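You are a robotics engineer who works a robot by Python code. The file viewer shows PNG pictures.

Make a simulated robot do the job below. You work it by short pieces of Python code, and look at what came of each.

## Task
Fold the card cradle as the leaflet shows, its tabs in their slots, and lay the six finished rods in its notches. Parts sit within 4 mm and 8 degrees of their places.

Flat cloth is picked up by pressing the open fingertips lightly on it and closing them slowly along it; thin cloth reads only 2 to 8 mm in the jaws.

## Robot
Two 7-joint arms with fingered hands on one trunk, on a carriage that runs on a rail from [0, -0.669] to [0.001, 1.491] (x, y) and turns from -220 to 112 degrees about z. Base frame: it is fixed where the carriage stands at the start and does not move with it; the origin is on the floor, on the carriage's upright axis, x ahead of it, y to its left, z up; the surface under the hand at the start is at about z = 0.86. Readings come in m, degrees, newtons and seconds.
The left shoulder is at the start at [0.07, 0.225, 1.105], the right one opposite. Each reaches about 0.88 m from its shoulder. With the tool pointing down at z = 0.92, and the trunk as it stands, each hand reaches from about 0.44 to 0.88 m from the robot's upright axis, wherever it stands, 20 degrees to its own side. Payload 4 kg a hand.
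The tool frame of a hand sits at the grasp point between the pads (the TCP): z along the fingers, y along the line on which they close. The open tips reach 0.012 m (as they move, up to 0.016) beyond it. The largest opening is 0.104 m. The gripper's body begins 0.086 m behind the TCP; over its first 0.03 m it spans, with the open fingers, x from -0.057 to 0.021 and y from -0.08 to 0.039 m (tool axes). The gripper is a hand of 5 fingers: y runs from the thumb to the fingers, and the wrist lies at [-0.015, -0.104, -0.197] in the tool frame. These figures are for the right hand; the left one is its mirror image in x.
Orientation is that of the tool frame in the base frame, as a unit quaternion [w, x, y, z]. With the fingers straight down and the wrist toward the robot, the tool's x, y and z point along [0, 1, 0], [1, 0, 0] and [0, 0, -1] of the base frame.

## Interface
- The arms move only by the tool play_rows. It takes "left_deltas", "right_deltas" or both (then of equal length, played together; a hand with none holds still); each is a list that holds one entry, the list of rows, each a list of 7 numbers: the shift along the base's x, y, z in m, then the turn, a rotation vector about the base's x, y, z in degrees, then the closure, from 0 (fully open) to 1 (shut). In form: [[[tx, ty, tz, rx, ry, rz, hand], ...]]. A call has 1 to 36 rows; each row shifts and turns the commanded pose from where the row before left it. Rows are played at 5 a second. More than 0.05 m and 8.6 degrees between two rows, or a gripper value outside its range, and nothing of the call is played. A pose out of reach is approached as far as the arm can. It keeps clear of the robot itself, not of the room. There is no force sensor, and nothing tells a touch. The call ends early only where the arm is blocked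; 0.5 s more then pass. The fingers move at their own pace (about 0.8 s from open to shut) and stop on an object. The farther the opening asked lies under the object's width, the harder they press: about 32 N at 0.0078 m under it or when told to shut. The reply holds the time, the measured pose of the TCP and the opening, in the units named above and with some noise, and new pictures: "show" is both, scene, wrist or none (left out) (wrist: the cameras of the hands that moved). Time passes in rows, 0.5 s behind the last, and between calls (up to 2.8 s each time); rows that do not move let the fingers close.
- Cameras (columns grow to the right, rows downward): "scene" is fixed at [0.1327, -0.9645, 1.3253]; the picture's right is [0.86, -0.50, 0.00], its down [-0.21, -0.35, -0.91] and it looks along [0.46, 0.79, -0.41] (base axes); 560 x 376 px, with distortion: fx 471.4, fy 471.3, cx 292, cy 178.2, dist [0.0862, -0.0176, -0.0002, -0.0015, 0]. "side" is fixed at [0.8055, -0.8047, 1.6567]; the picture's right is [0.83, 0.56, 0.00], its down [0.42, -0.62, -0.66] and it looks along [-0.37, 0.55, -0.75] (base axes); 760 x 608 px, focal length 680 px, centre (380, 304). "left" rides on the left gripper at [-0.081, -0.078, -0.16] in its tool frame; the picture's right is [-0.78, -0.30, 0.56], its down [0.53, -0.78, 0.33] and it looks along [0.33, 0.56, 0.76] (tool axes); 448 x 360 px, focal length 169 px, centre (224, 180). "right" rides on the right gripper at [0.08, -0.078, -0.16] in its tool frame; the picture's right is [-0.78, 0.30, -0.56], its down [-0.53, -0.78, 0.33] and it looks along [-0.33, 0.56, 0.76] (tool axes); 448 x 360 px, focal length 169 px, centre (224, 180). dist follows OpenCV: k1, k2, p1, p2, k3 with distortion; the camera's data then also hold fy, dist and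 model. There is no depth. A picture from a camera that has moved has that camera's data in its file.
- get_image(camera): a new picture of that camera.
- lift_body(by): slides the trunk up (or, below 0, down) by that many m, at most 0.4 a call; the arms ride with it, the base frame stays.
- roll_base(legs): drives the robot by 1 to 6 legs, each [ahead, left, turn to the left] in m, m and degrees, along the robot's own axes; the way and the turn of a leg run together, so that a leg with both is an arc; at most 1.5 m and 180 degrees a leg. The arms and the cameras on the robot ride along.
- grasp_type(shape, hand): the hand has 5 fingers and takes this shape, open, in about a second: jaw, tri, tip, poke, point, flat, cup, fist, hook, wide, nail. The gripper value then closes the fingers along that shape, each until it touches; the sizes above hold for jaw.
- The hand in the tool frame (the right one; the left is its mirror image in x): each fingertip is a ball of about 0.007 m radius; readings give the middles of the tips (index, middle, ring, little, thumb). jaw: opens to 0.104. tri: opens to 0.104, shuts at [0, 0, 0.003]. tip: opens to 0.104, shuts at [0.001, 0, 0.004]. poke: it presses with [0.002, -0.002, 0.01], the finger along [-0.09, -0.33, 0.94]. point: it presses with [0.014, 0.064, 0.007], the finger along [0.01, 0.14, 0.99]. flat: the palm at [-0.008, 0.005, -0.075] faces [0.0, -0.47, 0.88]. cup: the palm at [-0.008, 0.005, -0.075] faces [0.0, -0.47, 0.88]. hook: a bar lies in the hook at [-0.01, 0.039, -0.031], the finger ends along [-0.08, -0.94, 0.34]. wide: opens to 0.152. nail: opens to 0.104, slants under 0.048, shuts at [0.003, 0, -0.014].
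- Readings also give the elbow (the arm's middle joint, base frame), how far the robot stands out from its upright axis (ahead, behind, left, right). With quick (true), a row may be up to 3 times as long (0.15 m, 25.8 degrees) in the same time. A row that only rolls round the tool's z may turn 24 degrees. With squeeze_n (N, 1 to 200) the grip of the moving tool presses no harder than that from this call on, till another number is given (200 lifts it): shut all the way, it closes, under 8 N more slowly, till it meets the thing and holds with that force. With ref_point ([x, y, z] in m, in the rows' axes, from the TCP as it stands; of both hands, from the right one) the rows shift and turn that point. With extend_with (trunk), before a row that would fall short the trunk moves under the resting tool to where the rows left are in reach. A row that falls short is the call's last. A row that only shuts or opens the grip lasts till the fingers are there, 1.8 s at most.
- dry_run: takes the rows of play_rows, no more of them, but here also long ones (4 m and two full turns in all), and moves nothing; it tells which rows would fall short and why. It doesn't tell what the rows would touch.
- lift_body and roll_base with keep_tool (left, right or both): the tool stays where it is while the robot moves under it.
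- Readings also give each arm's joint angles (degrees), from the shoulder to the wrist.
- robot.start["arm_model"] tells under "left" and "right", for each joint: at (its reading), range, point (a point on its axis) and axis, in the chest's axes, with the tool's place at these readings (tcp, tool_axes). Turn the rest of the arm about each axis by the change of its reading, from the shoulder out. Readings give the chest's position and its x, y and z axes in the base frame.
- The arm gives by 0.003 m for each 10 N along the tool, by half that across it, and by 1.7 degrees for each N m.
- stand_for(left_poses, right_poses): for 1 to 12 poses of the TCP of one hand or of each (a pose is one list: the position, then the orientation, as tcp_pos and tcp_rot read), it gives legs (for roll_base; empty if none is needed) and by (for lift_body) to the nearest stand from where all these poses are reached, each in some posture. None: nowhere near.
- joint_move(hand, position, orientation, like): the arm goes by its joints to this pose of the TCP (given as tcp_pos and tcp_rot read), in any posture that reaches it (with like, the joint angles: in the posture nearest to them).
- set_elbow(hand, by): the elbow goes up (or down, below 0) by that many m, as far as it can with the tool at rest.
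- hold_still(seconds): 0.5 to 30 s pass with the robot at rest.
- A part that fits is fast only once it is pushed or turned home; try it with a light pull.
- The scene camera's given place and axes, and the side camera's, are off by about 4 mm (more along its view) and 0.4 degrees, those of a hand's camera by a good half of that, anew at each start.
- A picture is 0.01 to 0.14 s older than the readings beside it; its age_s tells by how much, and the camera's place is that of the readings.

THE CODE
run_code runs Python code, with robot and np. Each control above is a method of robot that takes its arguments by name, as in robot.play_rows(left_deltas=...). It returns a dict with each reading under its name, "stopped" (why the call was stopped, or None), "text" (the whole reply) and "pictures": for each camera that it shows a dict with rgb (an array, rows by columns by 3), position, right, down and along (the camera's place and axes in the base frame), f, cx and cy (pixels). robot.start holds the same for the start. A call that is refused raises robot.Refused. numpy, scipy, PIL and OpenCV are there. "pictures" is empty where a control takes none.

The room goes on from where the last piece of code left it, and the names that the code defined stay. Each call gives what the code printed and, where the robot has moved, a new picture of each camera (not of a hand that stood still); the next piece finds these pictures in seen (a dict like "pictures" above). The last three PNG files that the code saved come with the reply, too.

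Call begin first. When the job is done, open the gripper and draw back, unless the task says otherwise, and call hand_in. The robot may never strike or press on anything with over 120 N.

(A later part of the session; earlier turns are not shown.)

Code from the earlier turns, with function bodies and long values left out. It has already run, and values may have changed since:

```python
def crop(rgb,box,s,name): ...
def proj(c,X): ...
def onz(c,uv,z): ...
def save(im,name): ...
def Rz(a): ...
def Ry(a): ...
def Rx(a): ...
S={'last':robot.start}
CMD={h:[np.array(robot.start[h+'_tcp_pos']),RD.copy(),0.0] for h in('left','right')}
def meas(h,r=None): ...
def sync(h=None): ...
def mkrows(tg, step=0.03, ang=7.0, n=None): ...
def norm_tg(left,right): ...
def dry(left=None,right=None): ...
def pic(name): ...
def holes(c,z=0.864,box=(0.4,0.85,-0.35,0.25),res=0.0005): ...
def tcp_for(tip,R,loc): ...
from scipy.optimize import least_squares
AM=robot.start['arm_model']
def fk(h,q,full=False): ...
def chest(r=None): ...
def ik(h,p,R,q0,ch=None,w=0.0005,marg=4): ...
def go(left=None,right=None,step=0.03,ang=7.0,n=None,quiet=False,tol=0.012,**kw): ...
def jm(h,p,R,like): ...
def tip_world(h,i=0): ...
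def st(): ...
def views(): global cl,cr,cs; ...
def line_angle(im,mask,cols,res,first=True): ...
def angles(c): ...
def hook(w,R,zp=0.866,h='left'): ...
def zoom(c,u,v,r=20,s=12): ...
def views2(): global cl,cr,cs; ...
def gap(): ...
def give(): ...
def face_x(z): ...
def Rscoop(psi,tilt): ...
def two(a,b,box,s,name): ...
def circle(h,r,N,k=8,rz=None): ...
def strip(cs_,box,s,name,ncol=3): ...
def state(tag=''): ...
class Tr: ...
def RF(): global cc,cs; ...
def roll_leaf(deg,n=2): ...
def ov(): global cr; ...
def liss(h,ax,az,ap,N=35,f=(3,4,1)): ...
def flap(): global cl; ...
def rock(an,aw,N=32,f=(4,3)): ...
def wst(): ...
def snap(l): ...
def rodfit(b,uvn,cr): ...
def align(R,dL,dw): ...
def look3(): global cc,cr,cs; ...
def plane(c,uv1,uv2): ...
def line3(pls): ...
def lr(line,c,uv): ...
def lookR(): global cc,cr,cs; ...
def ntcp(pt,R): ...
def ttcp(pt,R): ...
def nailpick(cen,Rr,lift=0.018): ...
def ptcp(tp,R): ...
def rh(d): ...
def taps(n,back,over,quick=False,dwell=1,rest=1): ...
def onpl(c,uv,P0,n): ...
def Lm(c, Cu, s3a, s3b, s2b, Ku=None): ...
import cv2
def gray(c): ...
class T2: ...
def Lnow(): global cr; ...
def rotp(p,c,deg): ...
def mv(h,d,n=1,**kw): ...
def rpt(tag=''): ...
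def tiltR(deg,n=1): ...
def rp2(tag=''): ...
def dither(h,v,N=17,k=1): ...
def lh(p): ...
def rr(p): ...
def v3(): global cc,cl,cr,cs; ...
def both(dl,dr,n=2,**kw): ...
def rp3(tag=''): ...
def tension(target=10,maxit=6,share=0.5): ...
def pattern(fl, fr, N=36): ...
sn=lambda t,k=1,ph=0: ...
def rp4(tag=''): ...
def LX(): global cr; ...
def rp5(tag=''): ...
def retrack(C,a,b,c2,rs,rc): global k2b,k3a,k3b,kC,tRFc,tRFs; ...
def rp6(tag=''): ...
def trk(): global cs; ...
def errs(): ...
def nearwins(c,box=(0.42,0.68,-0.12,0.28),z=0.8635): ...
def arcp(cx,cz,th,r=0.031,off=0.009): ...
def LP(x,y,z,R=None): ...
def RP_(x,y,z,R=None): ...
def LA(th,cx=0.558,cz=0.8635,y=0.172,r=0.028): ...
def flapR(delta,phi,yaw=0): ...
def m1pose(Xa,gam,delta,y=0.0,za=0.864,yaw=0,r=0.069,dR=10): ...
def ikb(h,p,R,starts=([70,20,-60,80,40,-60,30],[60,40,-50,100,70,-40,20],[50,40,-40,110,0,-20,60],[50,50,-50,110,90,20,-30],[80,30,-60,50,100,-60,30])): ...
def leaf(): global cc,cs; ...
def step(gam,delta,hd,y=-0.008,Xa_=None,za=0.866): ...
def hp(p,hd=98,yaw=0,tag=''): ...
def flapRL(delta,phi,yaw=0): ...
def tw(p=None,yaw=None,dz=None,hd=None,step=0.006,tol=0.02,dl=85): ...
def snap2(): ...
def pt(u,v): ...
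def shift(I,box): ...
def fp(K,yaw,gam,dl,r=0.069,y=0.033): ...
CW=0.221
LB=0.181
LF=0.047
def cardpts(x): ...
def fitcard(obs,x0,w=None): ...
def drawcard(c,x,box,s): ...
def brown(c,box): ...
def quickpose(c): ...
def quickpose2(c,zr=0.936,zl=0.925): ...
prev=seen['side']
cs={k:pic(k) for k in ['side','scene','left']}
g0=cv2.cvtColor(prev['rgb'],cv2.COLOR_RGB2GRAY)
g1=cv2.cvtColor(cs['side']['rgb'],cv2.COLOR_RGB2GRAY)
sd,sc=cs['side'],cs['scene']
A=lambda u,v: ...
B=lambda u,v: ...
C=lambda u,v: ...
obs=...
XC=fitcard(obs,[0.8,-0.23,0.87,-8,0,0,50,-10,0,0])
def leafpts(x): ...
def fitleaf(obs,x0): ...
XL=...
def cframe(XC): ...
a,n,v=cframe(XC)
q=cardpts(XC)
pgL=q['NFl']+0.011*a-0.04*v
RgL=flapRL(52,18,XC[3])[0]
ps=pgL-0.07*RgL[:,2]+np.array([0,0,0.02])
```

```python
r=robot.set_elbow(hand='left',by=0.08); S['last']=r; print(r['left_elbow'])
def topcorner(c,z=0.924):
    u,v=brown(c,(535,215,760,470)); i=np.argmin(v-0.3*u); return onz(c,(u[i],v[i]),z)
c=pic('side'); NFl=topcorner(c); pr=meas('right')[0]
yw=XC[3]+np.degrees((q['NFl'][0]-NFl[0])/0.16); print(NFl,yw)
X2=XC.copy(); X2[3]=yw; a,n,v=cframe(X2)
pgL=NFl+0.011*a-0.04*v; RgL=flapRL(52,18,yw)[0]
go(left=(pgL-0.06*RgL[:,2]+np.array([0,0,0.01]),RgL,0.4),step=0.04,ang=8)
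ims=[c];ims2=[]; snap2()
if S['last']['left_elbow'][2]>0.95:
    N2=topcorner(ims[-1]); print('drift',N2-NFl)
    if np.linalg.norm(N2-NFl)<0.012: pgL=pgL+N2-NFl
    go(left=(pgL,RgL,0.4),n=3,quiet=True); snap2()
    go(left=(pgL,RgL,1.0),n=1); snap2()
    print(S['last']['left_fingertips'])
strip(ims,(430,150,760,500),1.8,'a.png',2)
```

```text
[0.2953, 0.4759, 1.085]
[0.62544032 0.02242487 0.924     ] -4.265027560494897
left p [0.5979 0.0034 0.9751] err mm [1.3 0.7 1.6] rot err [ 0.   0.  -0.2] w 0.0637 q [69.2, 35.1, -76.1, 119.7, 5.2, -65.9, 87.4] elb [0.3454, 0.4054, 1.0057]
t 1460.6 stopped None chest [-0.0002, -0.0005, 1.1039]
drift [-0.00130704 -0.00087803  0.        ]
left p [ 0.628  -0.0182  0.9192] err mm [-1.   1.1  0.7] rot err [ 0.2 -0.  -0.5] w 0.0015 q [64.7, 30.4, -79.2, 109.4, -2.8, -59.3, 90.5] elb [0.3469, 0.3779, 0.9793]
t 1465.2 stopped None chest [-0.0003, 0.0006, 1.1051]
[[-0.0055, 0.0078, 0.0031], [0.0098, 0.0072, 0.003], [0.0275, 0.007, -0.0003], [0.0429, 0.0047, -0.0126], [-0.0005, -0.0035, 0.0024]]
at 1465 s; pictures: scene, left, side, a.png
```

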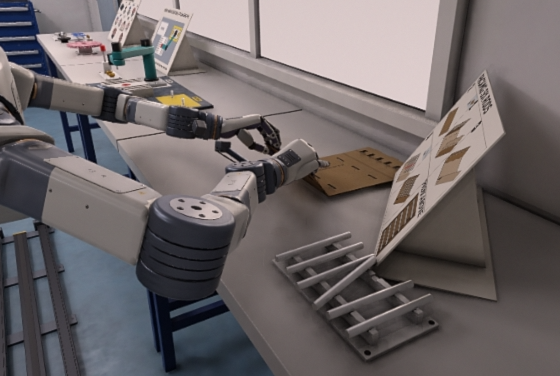

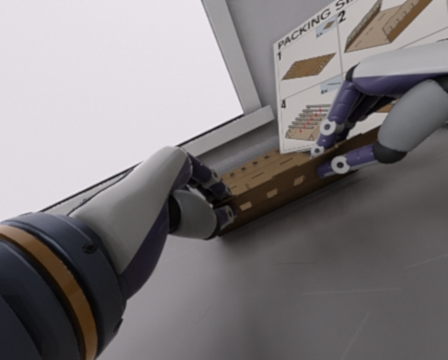

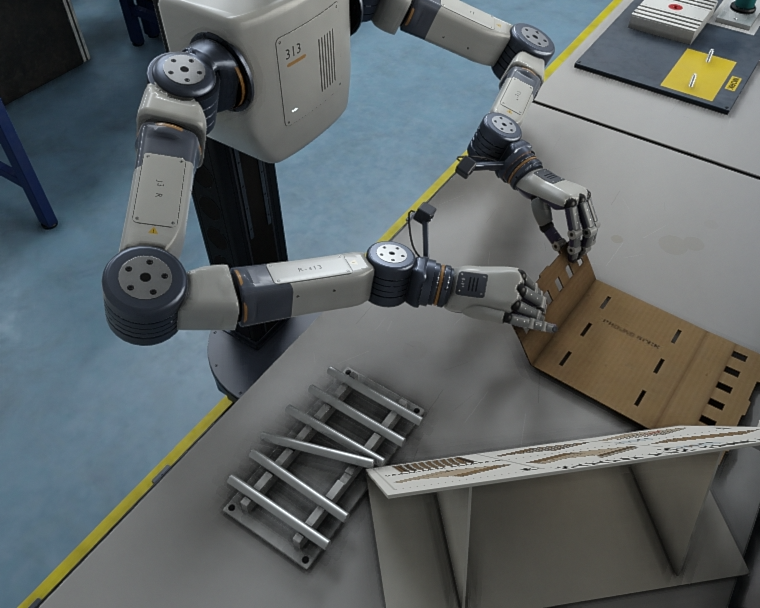

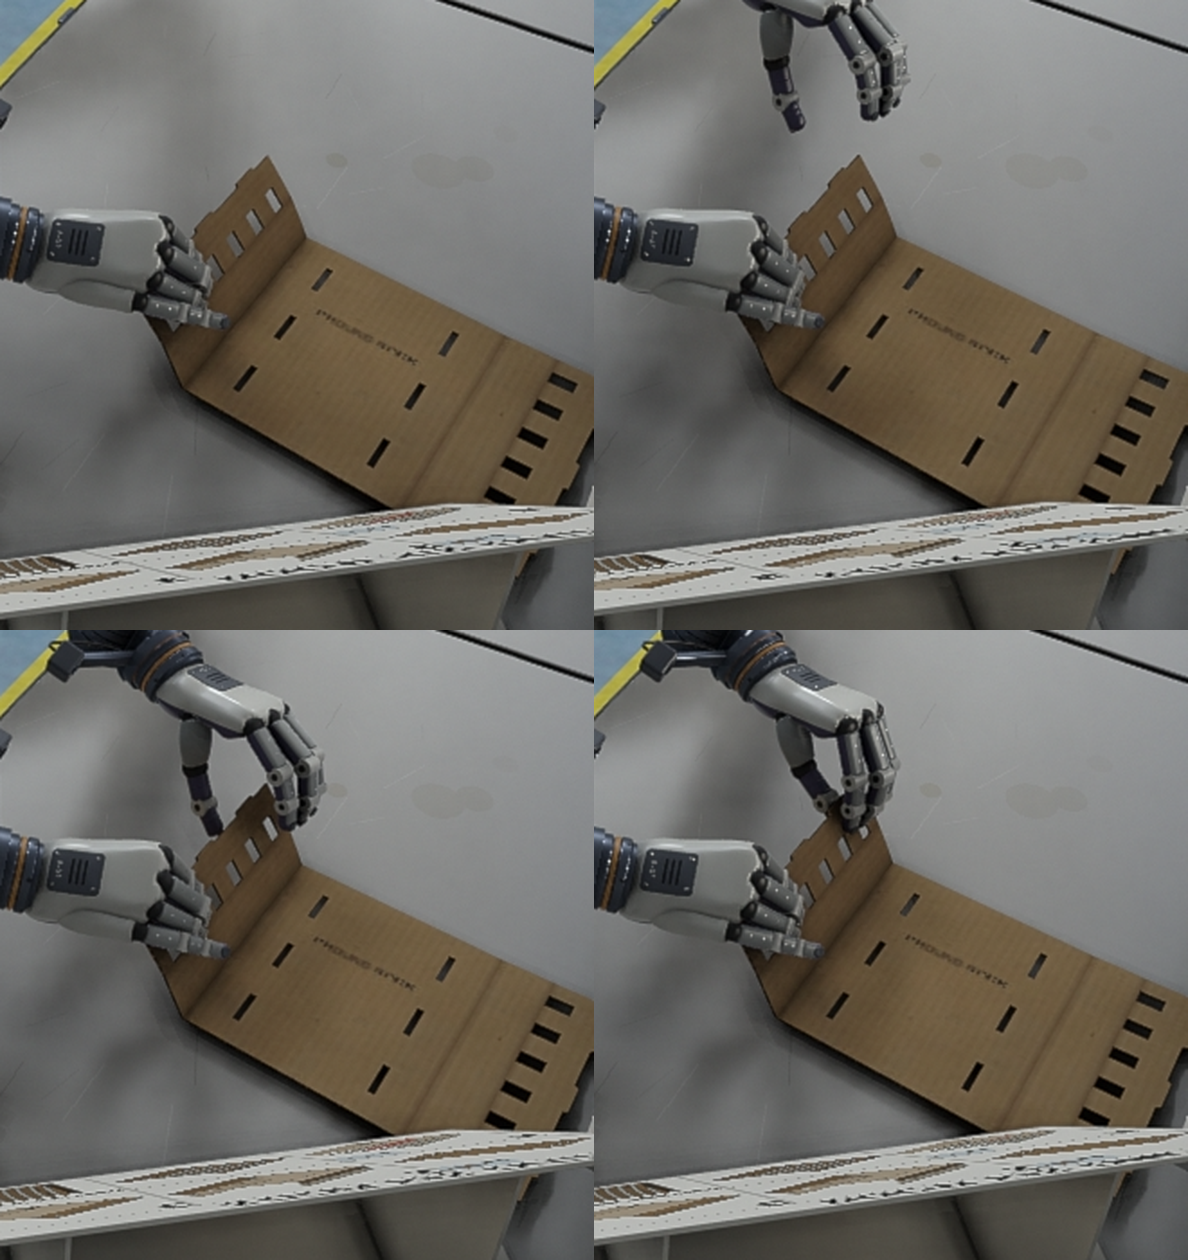

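```python
def darkblobs(c,box,thr=0.62):
    im=c['rgb'].astype(np.float32); br=im[...,0]-im[...,2]
    u,v=brown(c,box); m=np.zeros(im.shape[:2],np.uint8); m[v,u]=1
    cn,_=cv2.findContours(m,cv2.RETR_EXTERNAL,cv2.CHAIN_APPROX_NONE); f=np.zeros_like(m); cv2.drawContours(f,cn,-1,1,-1)
    f=cv2.erode(f,np.ones((3,3)))
    med=cv2.medianBlur(np.clip(br,0,255).astype(np.uint8),21).astype(np.float32)
    h=((br<thr*med)&(f>0)).astype(np.uint8)
    n,lab,st,ce=cv2.connectedComponentsWithStats(h)
    return np.array([ce[i] for i in range(1,n) if 15<st[i,4]<400])
def cardholes(x):
    q=cardpts(x); out=[]; v=(q['Kl']-q['Kr'])/CW
    for s in (0.033,0.148):
        for y in (0.0395,0.1105,0.1815): out.append(q['Kr']+(q['Nr']-q['Kr'])*s/LB+v*y)
    for a,b in(('FW','FF'),('NW','NF')):
        for i in range(6): out.append(q[a+'r']+(q[b+'r']-q[a+'r'])*0.011/LF+v*(0.023+0.035*i))
    return np.array(out)
def autofit(c,x0,box=(440,200,760,520),gate=9,pr=True):
    bl=darkblobs(c,box); x=np.array(x0,float); x0=x.copy()
    w=np.array([1,1,300,.001,.3,.3,.1,.1,.1,.1])
    for it in range(4):
        P_=np.array([proj(c,X) for X in cardholes(x)]); Dm=np.linalg.norm(P_[:,None]-bl[None],axis=2)
        pairs=[(i,Dm[i].argmin()) for i in range(len(P_)) if Dm[i].min()<(gate if it<2 else 3) and Dm[:,Dm[i].argmin()].argmin()==i]
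        def f(x):
            H=cardholes(x); return np.r_[np.concatenate([proj(c,H[i])-bl[j] for i,j in pairs]),w*(x-x0)]
        s=least_squares(f,x,loss='soft_l1'); x=s.x
    if pr: print('card',np.round(x[:3],4),np.round(x[3:],1),len(pairs),'rms',np.round(np.sqrt(np.mean(s.fun[:-10]**2)),2))
    return x
X2=XC.copy(); X2[3]=-2; X2[1]+=0.015; X2[0]-=0.003
XC=autofit(seen['side'],X2,gate=12)
save(drawcard(seen['side'],XC,(460,220,760,520),3.5),'a.png')
crop(seen['side']['rgb'],(340,400,760,608),3,'b.png')
print(errs())
```

```text
card [ 0.8428 -0.2156  0.8744] [-3.  -2.7 -0.2 55.5 -5.2  4.  -4.8] 12 rms 0.47
[array([-1. ,  1.1,  0.7]), array([0.8, 0.1, 3. ])]
at 1465 s; pictures: a.png, b.png
```

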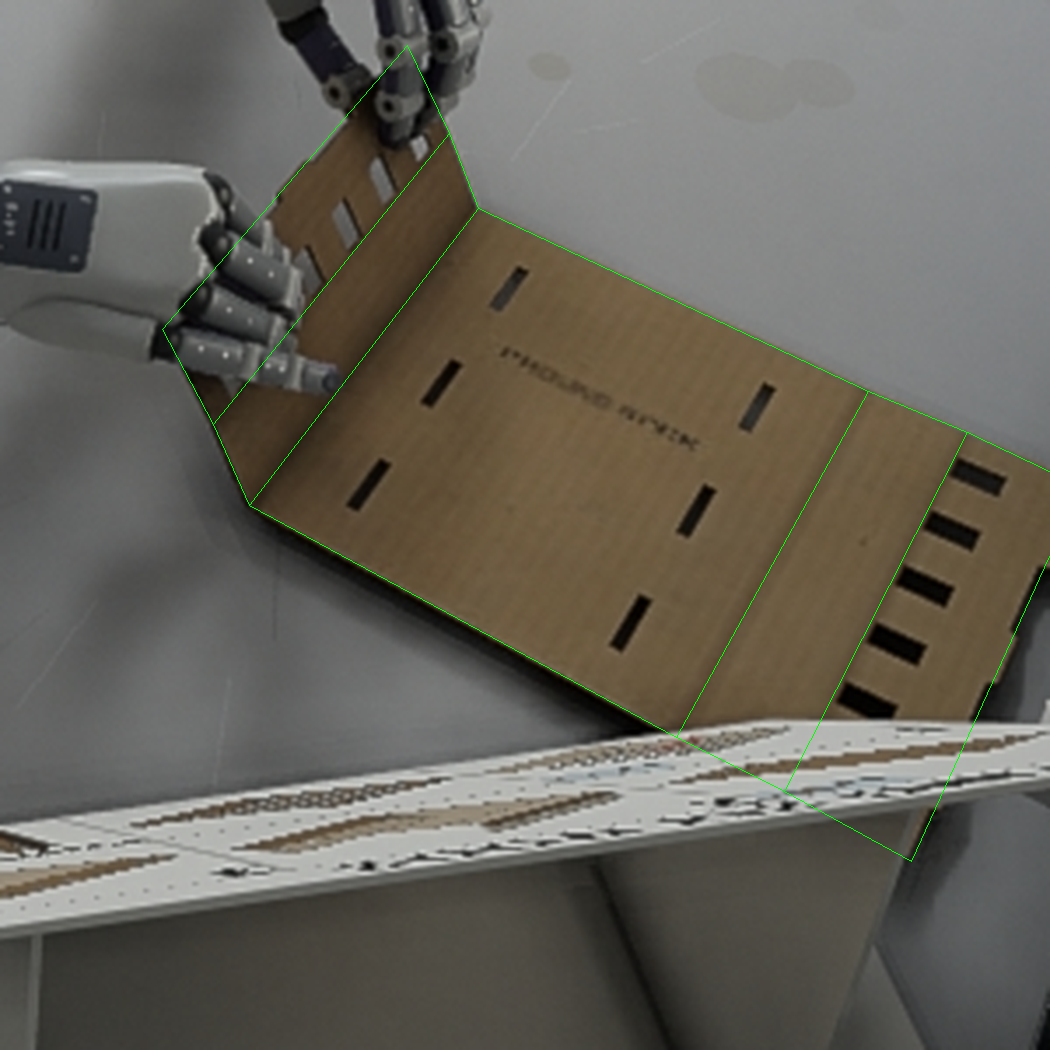

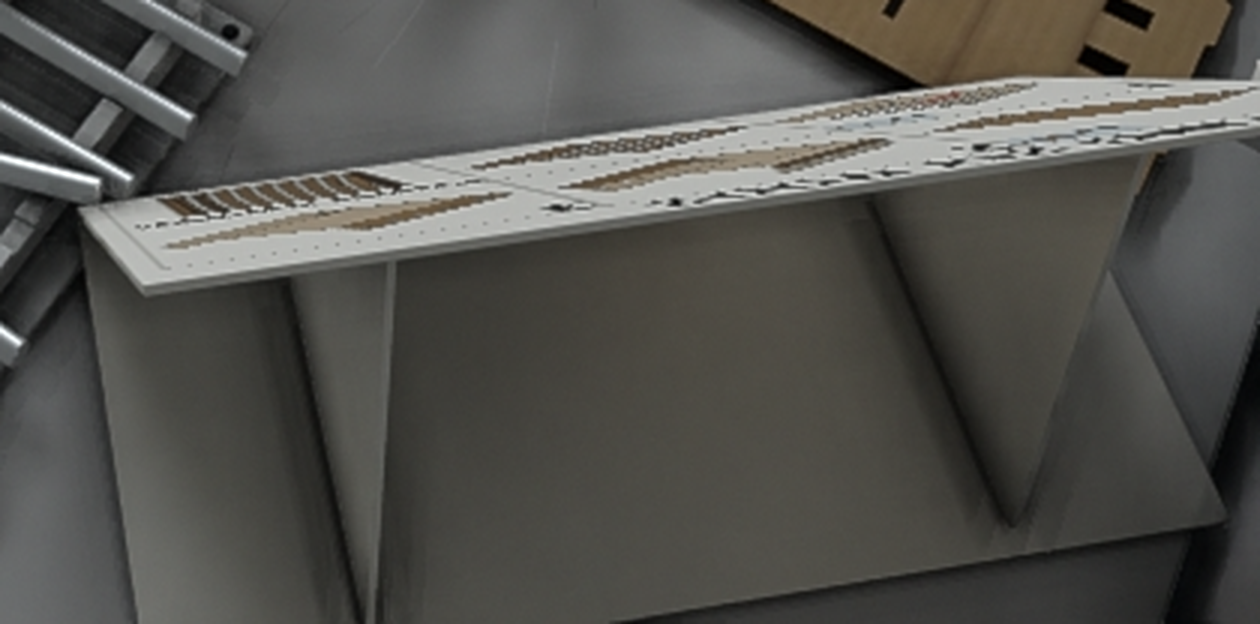

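```python
def turn2(da,piv,d=(0,0,0),n=4,hands=('left','right')):
    w={h:[] for h in hands}
    for s in np.linspace(0,1,n+1)[1:]:
        for h in hands:
            p,R,g=CMD[h]; w[h].append((piv+Rz(da*s)@(p-piv)+np.array(d)*s,Rz(da*s)@R,g))
    go(**w,step=0.05,ang=8,quiet=True,tol=0.025)
ims=[];ims2=[]
K=XC[:3].copy()
for i in range(3):
    turn2(5,K); snap2(); X2=XC.copy(); X2[3]+=5; XC=autofit(ims[-1],X2,gate=11); print(errs(),S['last']['left_gripper_width'],S['last']['right_gripper_width'])
strip(ims,(330,220,760,608),1.1,'a.png',3)
```

```text
card [ 0.8356 -0.2241  0.8744] [-0.5 -2.3 -0.8 57.4 -4.6  2.6 -4. ] 12 rms 0.44
[array([2.4, 3.5, 0.9]), array([-1. ,  1.1,  2. ])] 0.0003 0.0
card [ 0.8306 -0.2321  0.8735] [ 3.1 -2.1 -0.2 60.1 -3.9  2.6 -3.6] 12 rms 0.48
[array([2.4, 2. , 2.2]), array([-2.7,  0.2,  2.4])] 0.0002 0.0
card [ 0.8267 -0.2377  0.8722] [ 6.7 -1.9 -0.3 62.3 -3.4  2.6 -3.3] 13 rms 0.43
[array([2.1, 3.2, 3.6]), array([-4.2, -0. ,  2.9])] 0.0003 0.0
at 1472 s; pictures: scene, right, left, side, a.png
```

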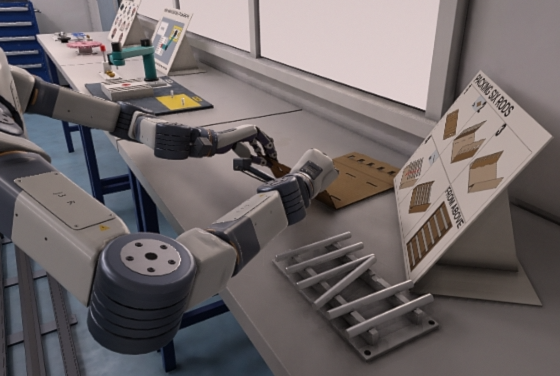

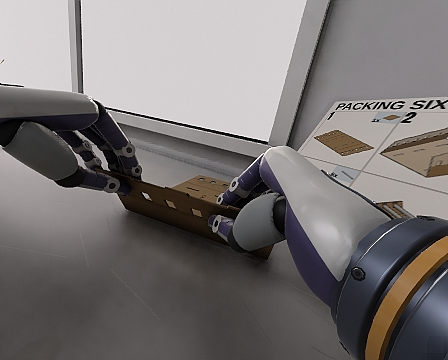

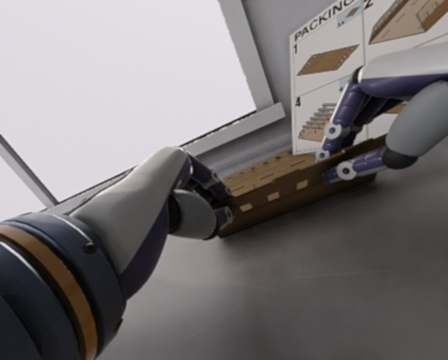

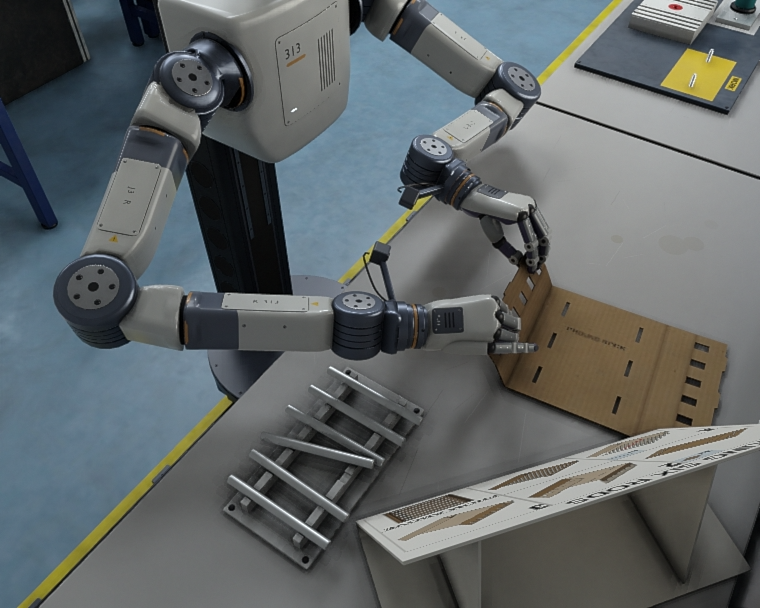

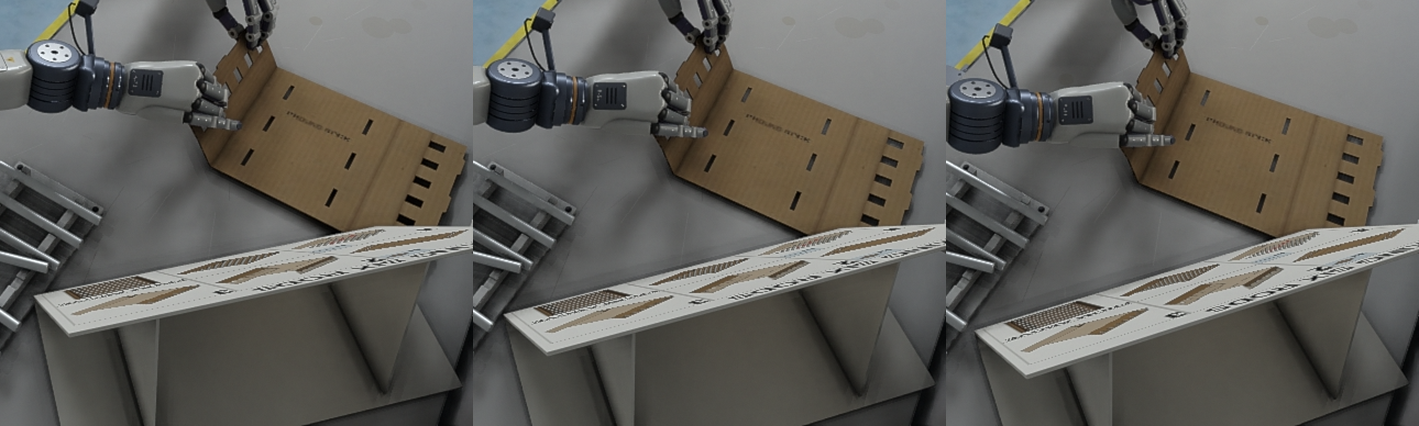

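```python
sd,sc=seen['side'],seen['scene']
save(np.vstack([np.hstack([zoom(sd,347,368),zoom(sd,422,410),zoom(sd,360,523)]),np.hstack([zoom(sd,745,570),zoom(sd,680,426),zoom(sd,403,563)])]),'a.png')
save(np.hstack([zoom(sc,408,281),zoom(sc,540,305),zoom(sc,540,108),zoom(sc,480,73)]),'b.png')
print(S['last']['left_fingertips'],S['last']['right_fingertips'])
```

```text
[[-0.0055, 0.0078, 0.0031], [0.0125, 0.0087, 0.0047], [0.0274, 0.0088, 0.0012], [0.0429, 0.0047, -0.0126], [0.0009, -0.0039, 0.0015]] [[0.0048, -0.0034, 0.002], [-0.01, -0.0055, 0.0029], [-0.027, -0.0025, 0.0002], [-0.0433, 0.0401, -0.0117], [0.0023, -0.0141, 0.0017]]
at 1472 s; pictures: a.png, b.png
```

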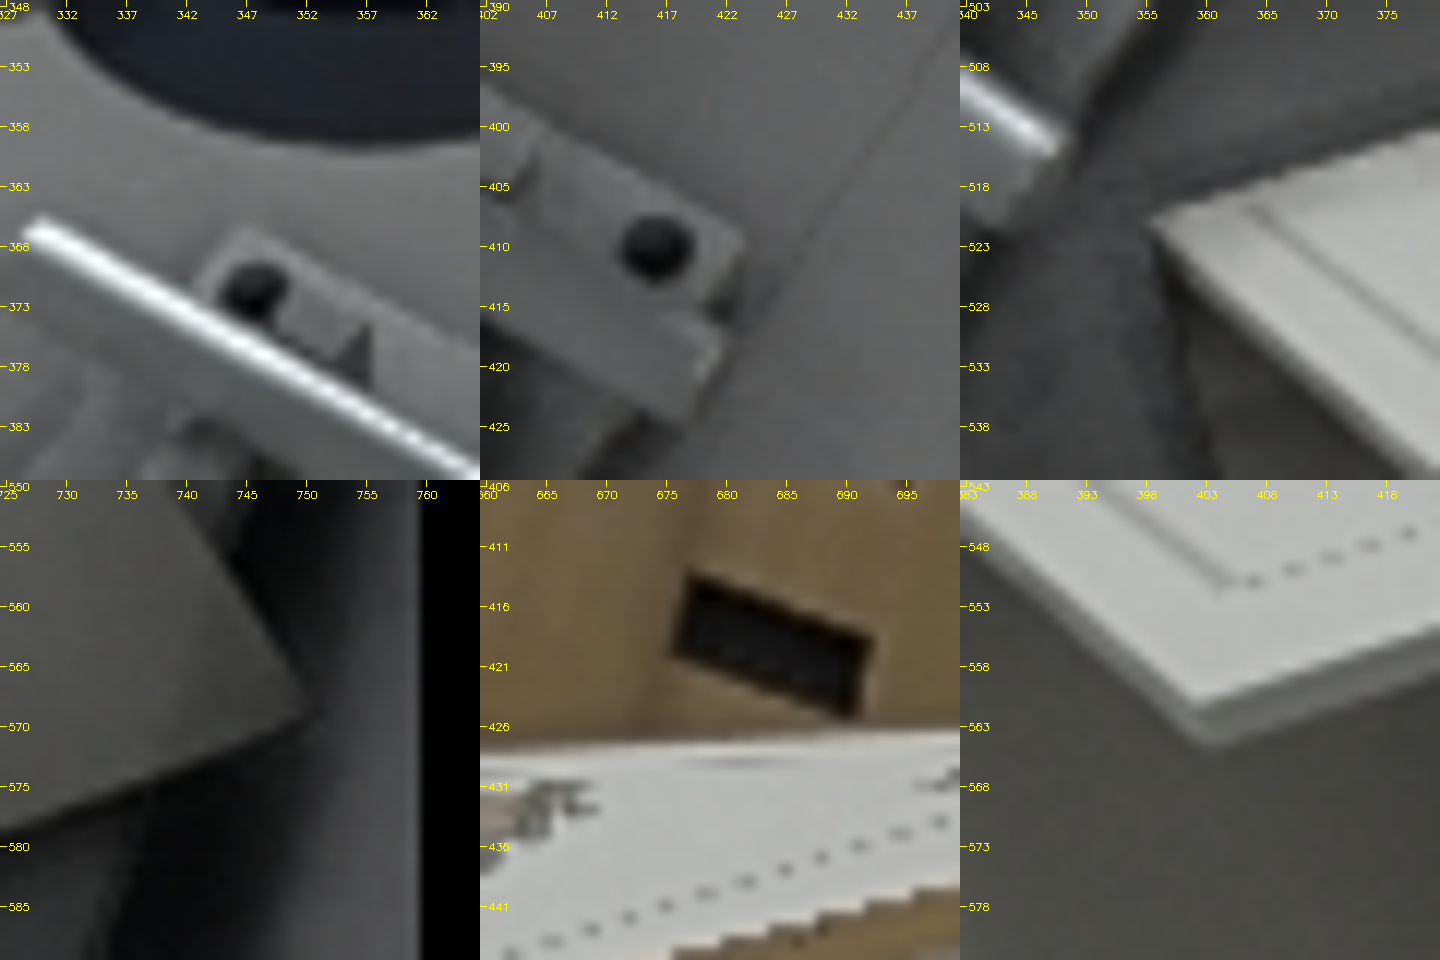

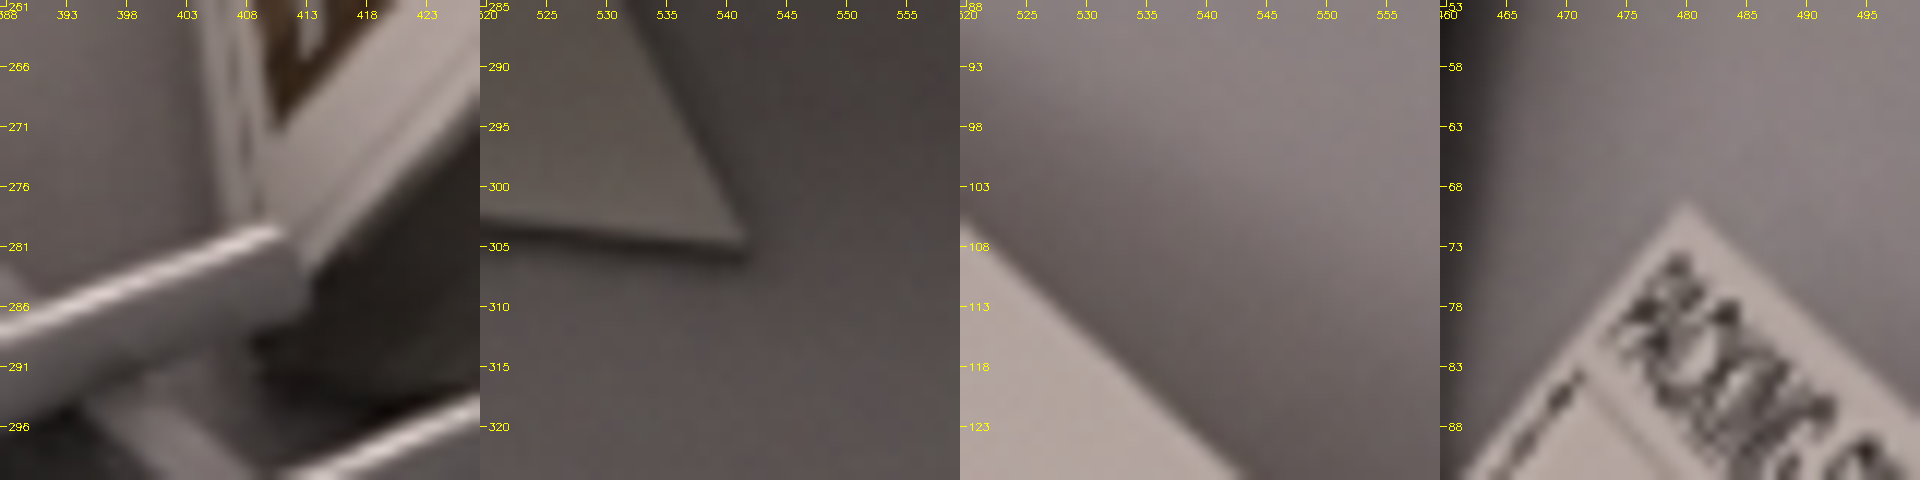

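```python
print('plate',onz(sd,(346.5,366.3),0.866),onz(sd,(423.7,409),0.866))
XL=fitleaf([(sd,'RF',(355.3,521)),(sd,'TR',(402,561)),(sd,'BL',(750.5,569)),(sc,'TL',(480,69.3)),(sc,'BR',(542,305))],XL)
for k,v in leafpts(XL).items(): print(k,np.round(v,3))
print('K in leaf',np.round(Rz(-XL[3])@(XC[:3]-XL[:3]),4))
ims=[];ims2=[]
turn2(0,XC[:3],d=(-0.018,-0.012,0),n=3); snap2(); XC=autofit(ims[-1],XC,gate=11); print(errs())
```

```text
plate [ 0.44313951 -0.3515254   0.866     ] [ 0.57269141 -0.351145    0.866     ]
leaf [ 0.8516 -0.2048  0.8657] [-38.6  -0.4   0.5] [-0.6  1.   0.1 -0.1  0.1 -0.1  0.6  0.1 -1.  -0.6]
L [ 0.852 -0.205  0.866]
RF [ 0.588 -0.536  0.869]
TL [ 0.972 -0.298  1.124]
TR [ 0.708 -0.629  1.127]
BL [ 1.    -0.323  0.862]
BR [ 0.736 -0.654  0.865]
K in leaf [ 0.001  -0.0412  0.0065]
card [ 0.8207 -0.2347  0.8722] [10.4 -2.2 -0.1 56.5 -4.1  3.1 -2.6] 13 rms 0.41
[array([ 0.5,  1.6, -0.8]), array([0.8, 1.7, 1.4])]
at 1473 s; pictures: scene, right, left, side
```

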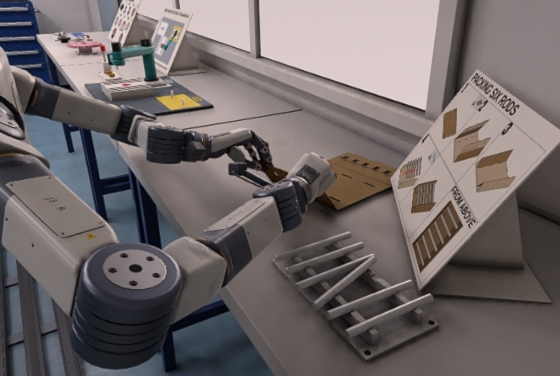

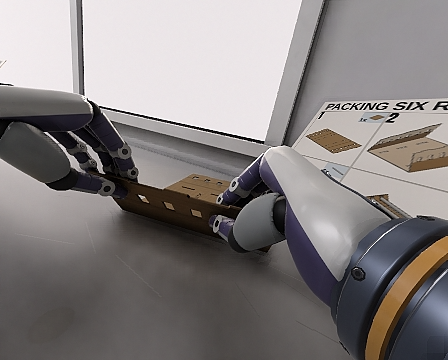

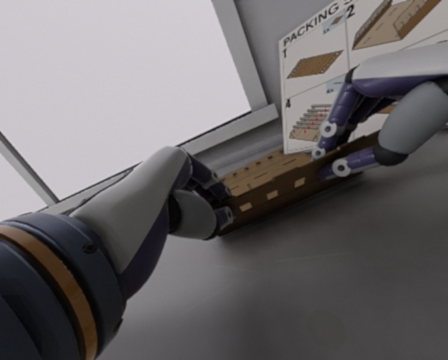

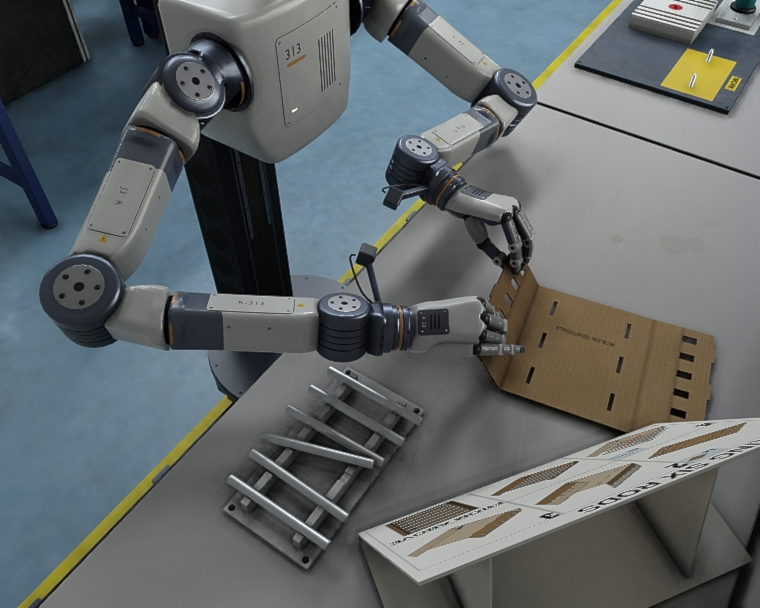

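```python
ims=[];ims2=[]
for i in range(2):
    K=XC[:3].copy(); d=np.array([-0.022,0.012,0]); turn2(5,K,d=d,n=4); snap2()
    X2=XC.copy(); X2[3]+=5; X2[:3]+=d; XC=autofit(ims[-1],X2,gate=11); print(errs(),S['last']['left_elbow'],S['last']['right_elbow'])
```

```text
card [ 0.7991 -0.2224  0.8727] [15.5 -2.5  0.  55.  -4.1  3.8 -2. ] 13 rms 0.42
[array([0.2, 2.2, 0.6]), array([1.2, 0.1, 3.2])] [0.3685, 0.2286, 0.9379] [0.162, -0.5363, 0.9976]
card [ 0.7777 -0.21    0.8728] [20.5 -2.6  0.4 53.9 -4.1  4.9 -1.5] 13 rms 0.39
[array([0.4, 2.8, 0.7]), array([-0.3,  0.7,  2.2])] [0.3618, 0.1945, 0.9316] [0.1485, -0.5423, 0.9954]
at 1476 s; pictures: scene, right, left, side
```

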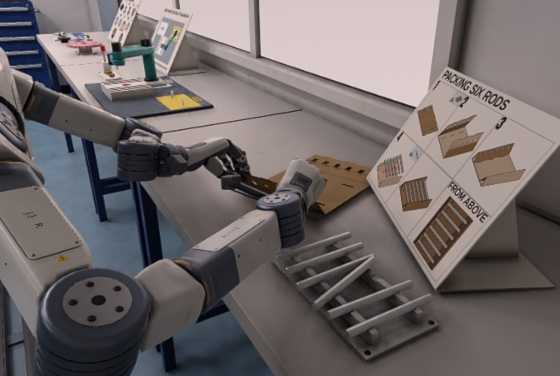

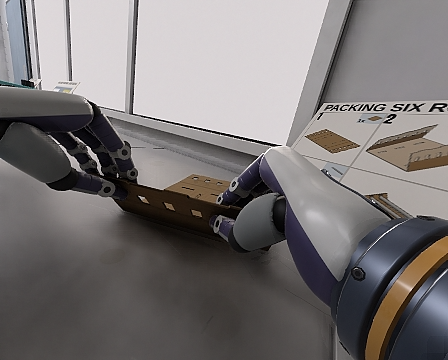

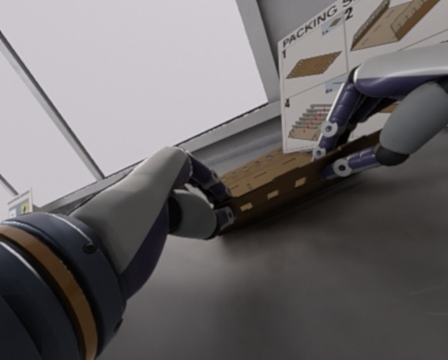

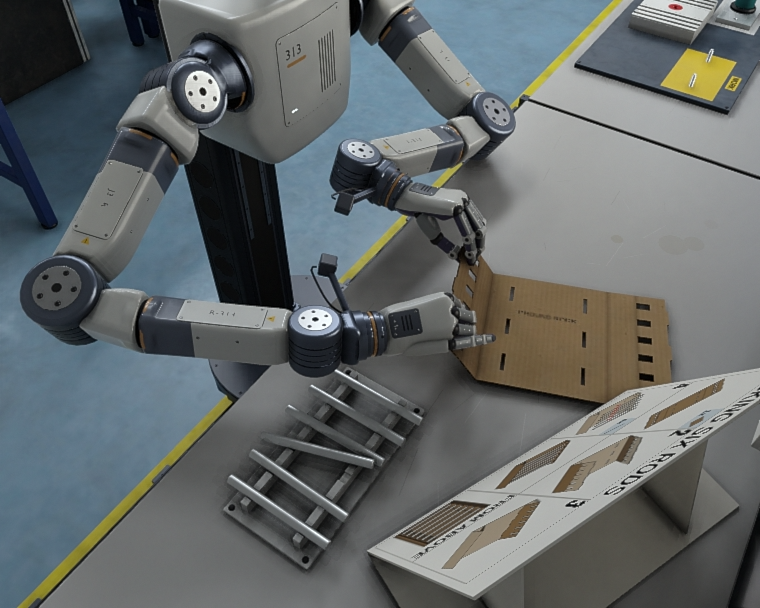

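```python
r=robot.set_elbow(hand='left',by=0.07); S['last']=r; print(r['left_elbow'],errs())
ims=[];ims2=[]
d=np.array([0,0.12,0]); turn2(0,XC[:3],d=d,n=8); snap2()
X2=XC.copy(); X2[:3]+=d; XC=autofit(ims[-1],X2,gate=11); print(errs(),S['last']['left_elbow'],S['last']['right_elbow'])
```

```text
[0.3735, 0.1955, 0.9521] [array([0.3, 2.7, 0.8]), array([-0.1,  0.7,  1.9])]
card [ 0.7761 -0.0885  0.872 ] [20.8 -2.5  0.1 55.8 -3.5  4.  -1.5] 12 rms 0.37
[array([-0.2,  1.9,  0.3]), array([ 0.5, -0. ,  1.9])] [0.3595, 0.3166, 0.9504] [0.2244, -0.5163, 1.0176]
at 1481 s; pictures: scene, right, left, side
```

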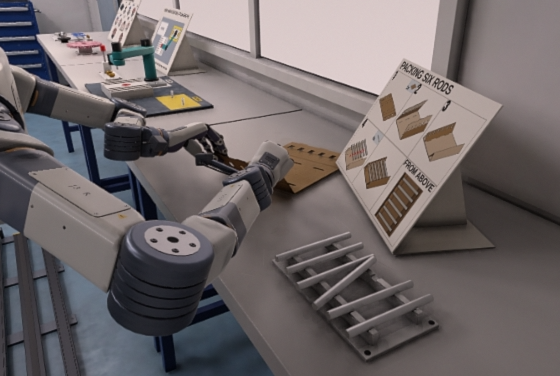

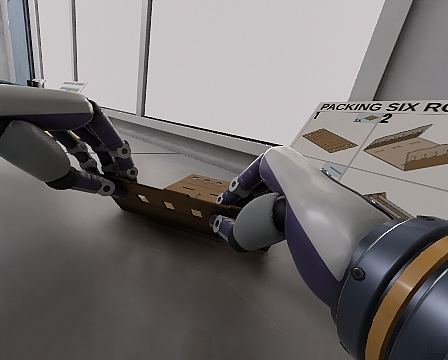

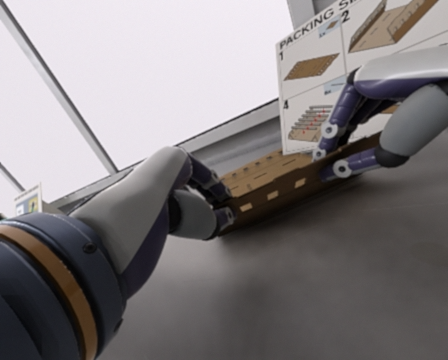

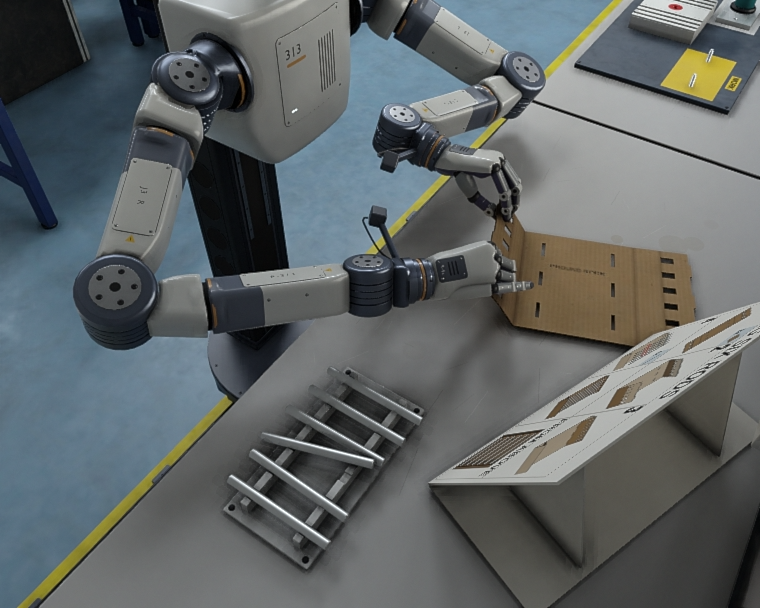

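```python
r=robot.lift_body(by=0.08,keep_tool='both'); S['last']=r; print(r['stopped'],r['left_elbow'],r['right_elbow'],errs(),r['chest position'])
c=pic('side'); XC=autofit(c,XC)
K=XC[:3].copy()
def seq(steps):
    out={'left':[],'right':[]}; cur={h:(CMD[h][0].copy(),CMD[h][1].copy()) for h in out}; k=K.copy()
    for da,d in steps:
        for h in out:
            p,R=cur[h]; cur[h]=(k+Rz(da)@(p-k)+np.array(d),Rz(da)@R); out[h].append((cur[h][0],cur[h][1],1.0))
        k=k+np.array(d)
    return out
w=seq([(0,(0,0.19,0)),(-16,(-0.02,0,0)),(-16,(-0.023,0,0)),(0,(0,-0.078,0)),(12,(0,0,0)),(12,(0,0,0)),(12,(0,0,0))])
r=dry(**w)
```

```text
None [0.3391, 0.3264, 1.0013] [0.1971, -0.4916, 1.0113] [array([0.2, 2.2, 0.1]), array([ 0.9, -0.2,  1.6])] [0.0003, 0.0003, 1.1818]
card [ 0.7763 -0.0887  0.8715] [20.7 -2.2 -0.  55.9 -3.4  3.3 -1.5] 12 rms 0.39
every row is in reach
left fingertips at the last pose, as now bent (base frame): [[0.463, 0.093, 0.921], [0.459, 0.111, 0.918], [0.452, 0.128, 0.916], [0.441, 0.142, 0.92], [0.452, 0.097, 0.914]]
right fingertips at the last pose, as now bent (base frame): [[0.511, 0.001, 0.92], [0.521, -0.009, 0.911], [0.534, -0.02, 0.908], [0.57, -0.025, 0.934], [0.507, -0.006, 0.911]]
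at 1485 s; pictures: scene, side
```

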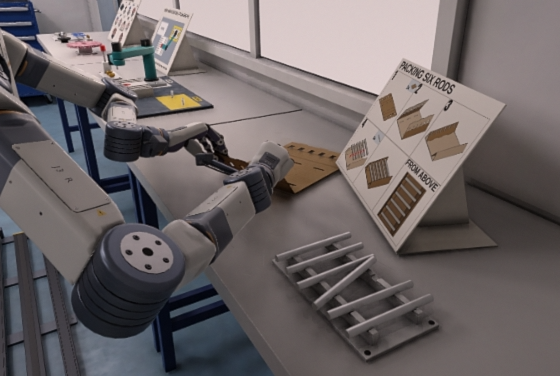

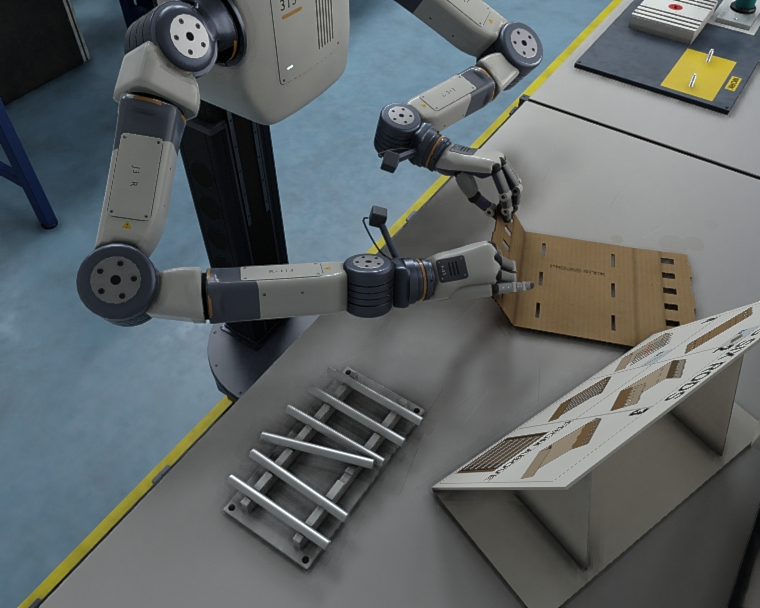

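```python
ims=[];ims2=[]
BOX=(430,90,760,420)
for da,d,n in [(0,(0,0.19,0),12),(-16,(-0.02,0,0),8),(-16,(-0.023,0,0),8)]:
    d=np.array(d); turn2(da,XC[:3].copy(),d=d,n=n); snap2()
    X2=XC.copy(); X2[:3]+=d; X2[3]+=da
    try: XC=autofit(ims[-1],X2,box=BOX,gate=11)
    except Exception as e: print('fit failed',e); XC=X2
    print(errs(),S['last']['left_elbow'],S['last']['right_elbow'])
strip(ims,(280,80,760,520),1,'a.png',3)
```

```text
card [0.7765 0.1013 0.8707] [21.  -2.   0.1 55.9 -3.4  3.6 -1.4] 10 rms 0.27
[array([-0.3,  1.2, -0.4]), array([-1. ,  1.3,  0.5])] [0.236, 0.5035, 1.0761] [0.3288, -0.3893, 1.0374]
card [0.7572 0.1071 0.8702] [ 5.7 -2.3 -0.1 56.3 -3.2  3.9 -1.2] 10 rms 0.35
[array([-0.1,  1.5,  0.7]), array([0.1, 1.1, 0.9])] [0.1421, 0.555, 1.1407] [0.3506, -0.3081, 1.0125]
card [0.7365 0.1101 0.8703] [-9.4 -3.   0.4 55.5 -3.3  3.9 -1.2] 5 rms 0.29
[array([1.5, 2.2, 1.3]), array([ 0.8, -0.2,  1.5])] [0.0814, 0.5474, 1.075] [0.3408, -0.2015, 0.9816]
at 1496 s; pictures: scene, right, left, side, a.png
```

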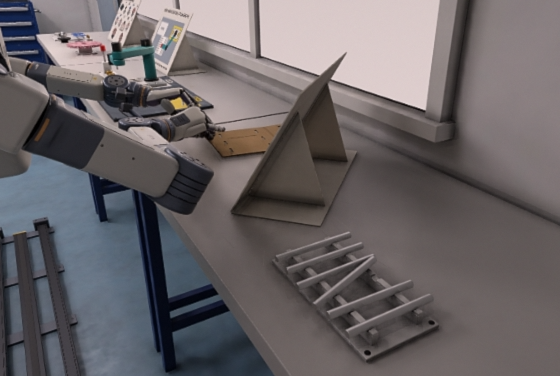

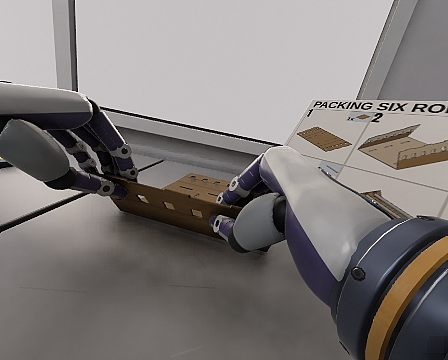

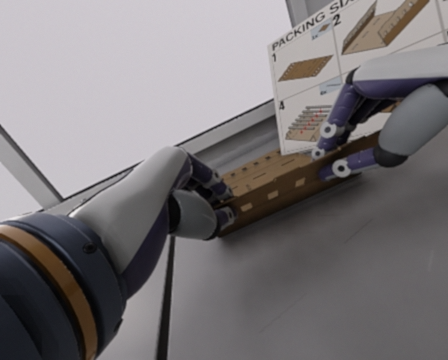

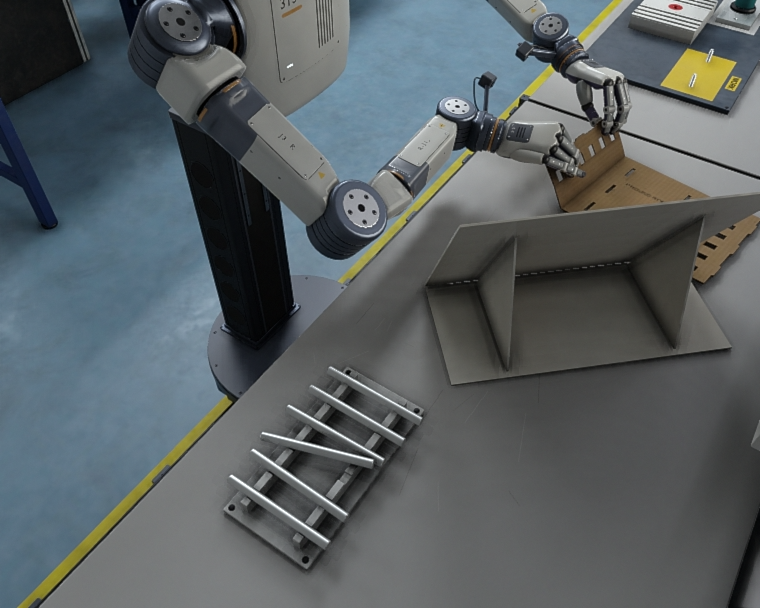

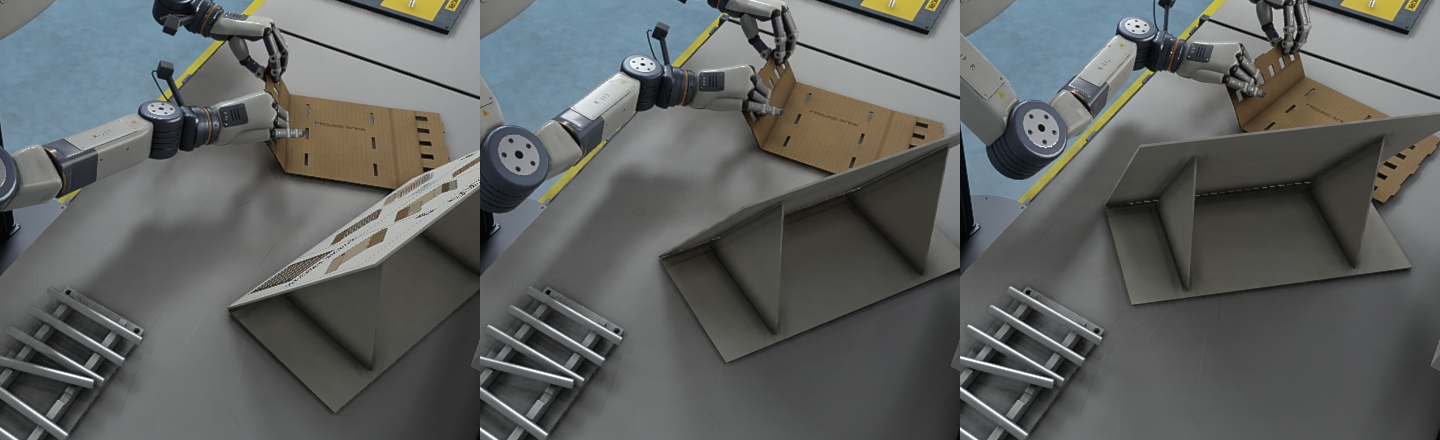

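```python
sd,sc=seen['side'],seen['scene']
XL=fitleaf([(sd,'RF',(426,287)),(sd,'BR',(451,384)),(sd,'BL',(731,349)),(sd,'TR',(460,226)),(sc,'RF',(231,211)),(sc,'BR',(321,227)),(sc,'BL',(357,151)),(sc,'TR',(329,82)),(sc,'TL',(346,51))],[0.77,0.13,0.868,-52,0,0])
for k,v in leafpts(XL).items(): print(k,np.round(v,3))
print('K in leaf',np.round(Rz(-XL[3])@(XC[:3]-XL[:3]),4))
crop(sd['rgb'],(410,170,760,400),3.5,'a.png')
crop(sc['rgb'],(200,40,380,240),5,'b.png')
```

```text
leaf [0.7574 0.1235 0.8774] [-45.6  -1.    2.2] [ -6.2  -2.   -1.2   4.4  -1.3  -1.6   5.4   6.2   2.2  -5.8   4.3  -5.5
  -0.1  -0.9 -15.8   2.3   5.4  -1.3]
L [0.757 0.123 0.877]
RF [ 0.455 -0.173  0.885]
TL [0.873 0.013 1.132]
TR [ 0.571 -0.283  1.139]
BL [ 0.89  -0.012  0.868]
BR [ 0.588 -0.308  0.876]
K in leaf [-0.005  -0.0243 -0.0072]
at 1496 s; pictures: a.png, b.png
```

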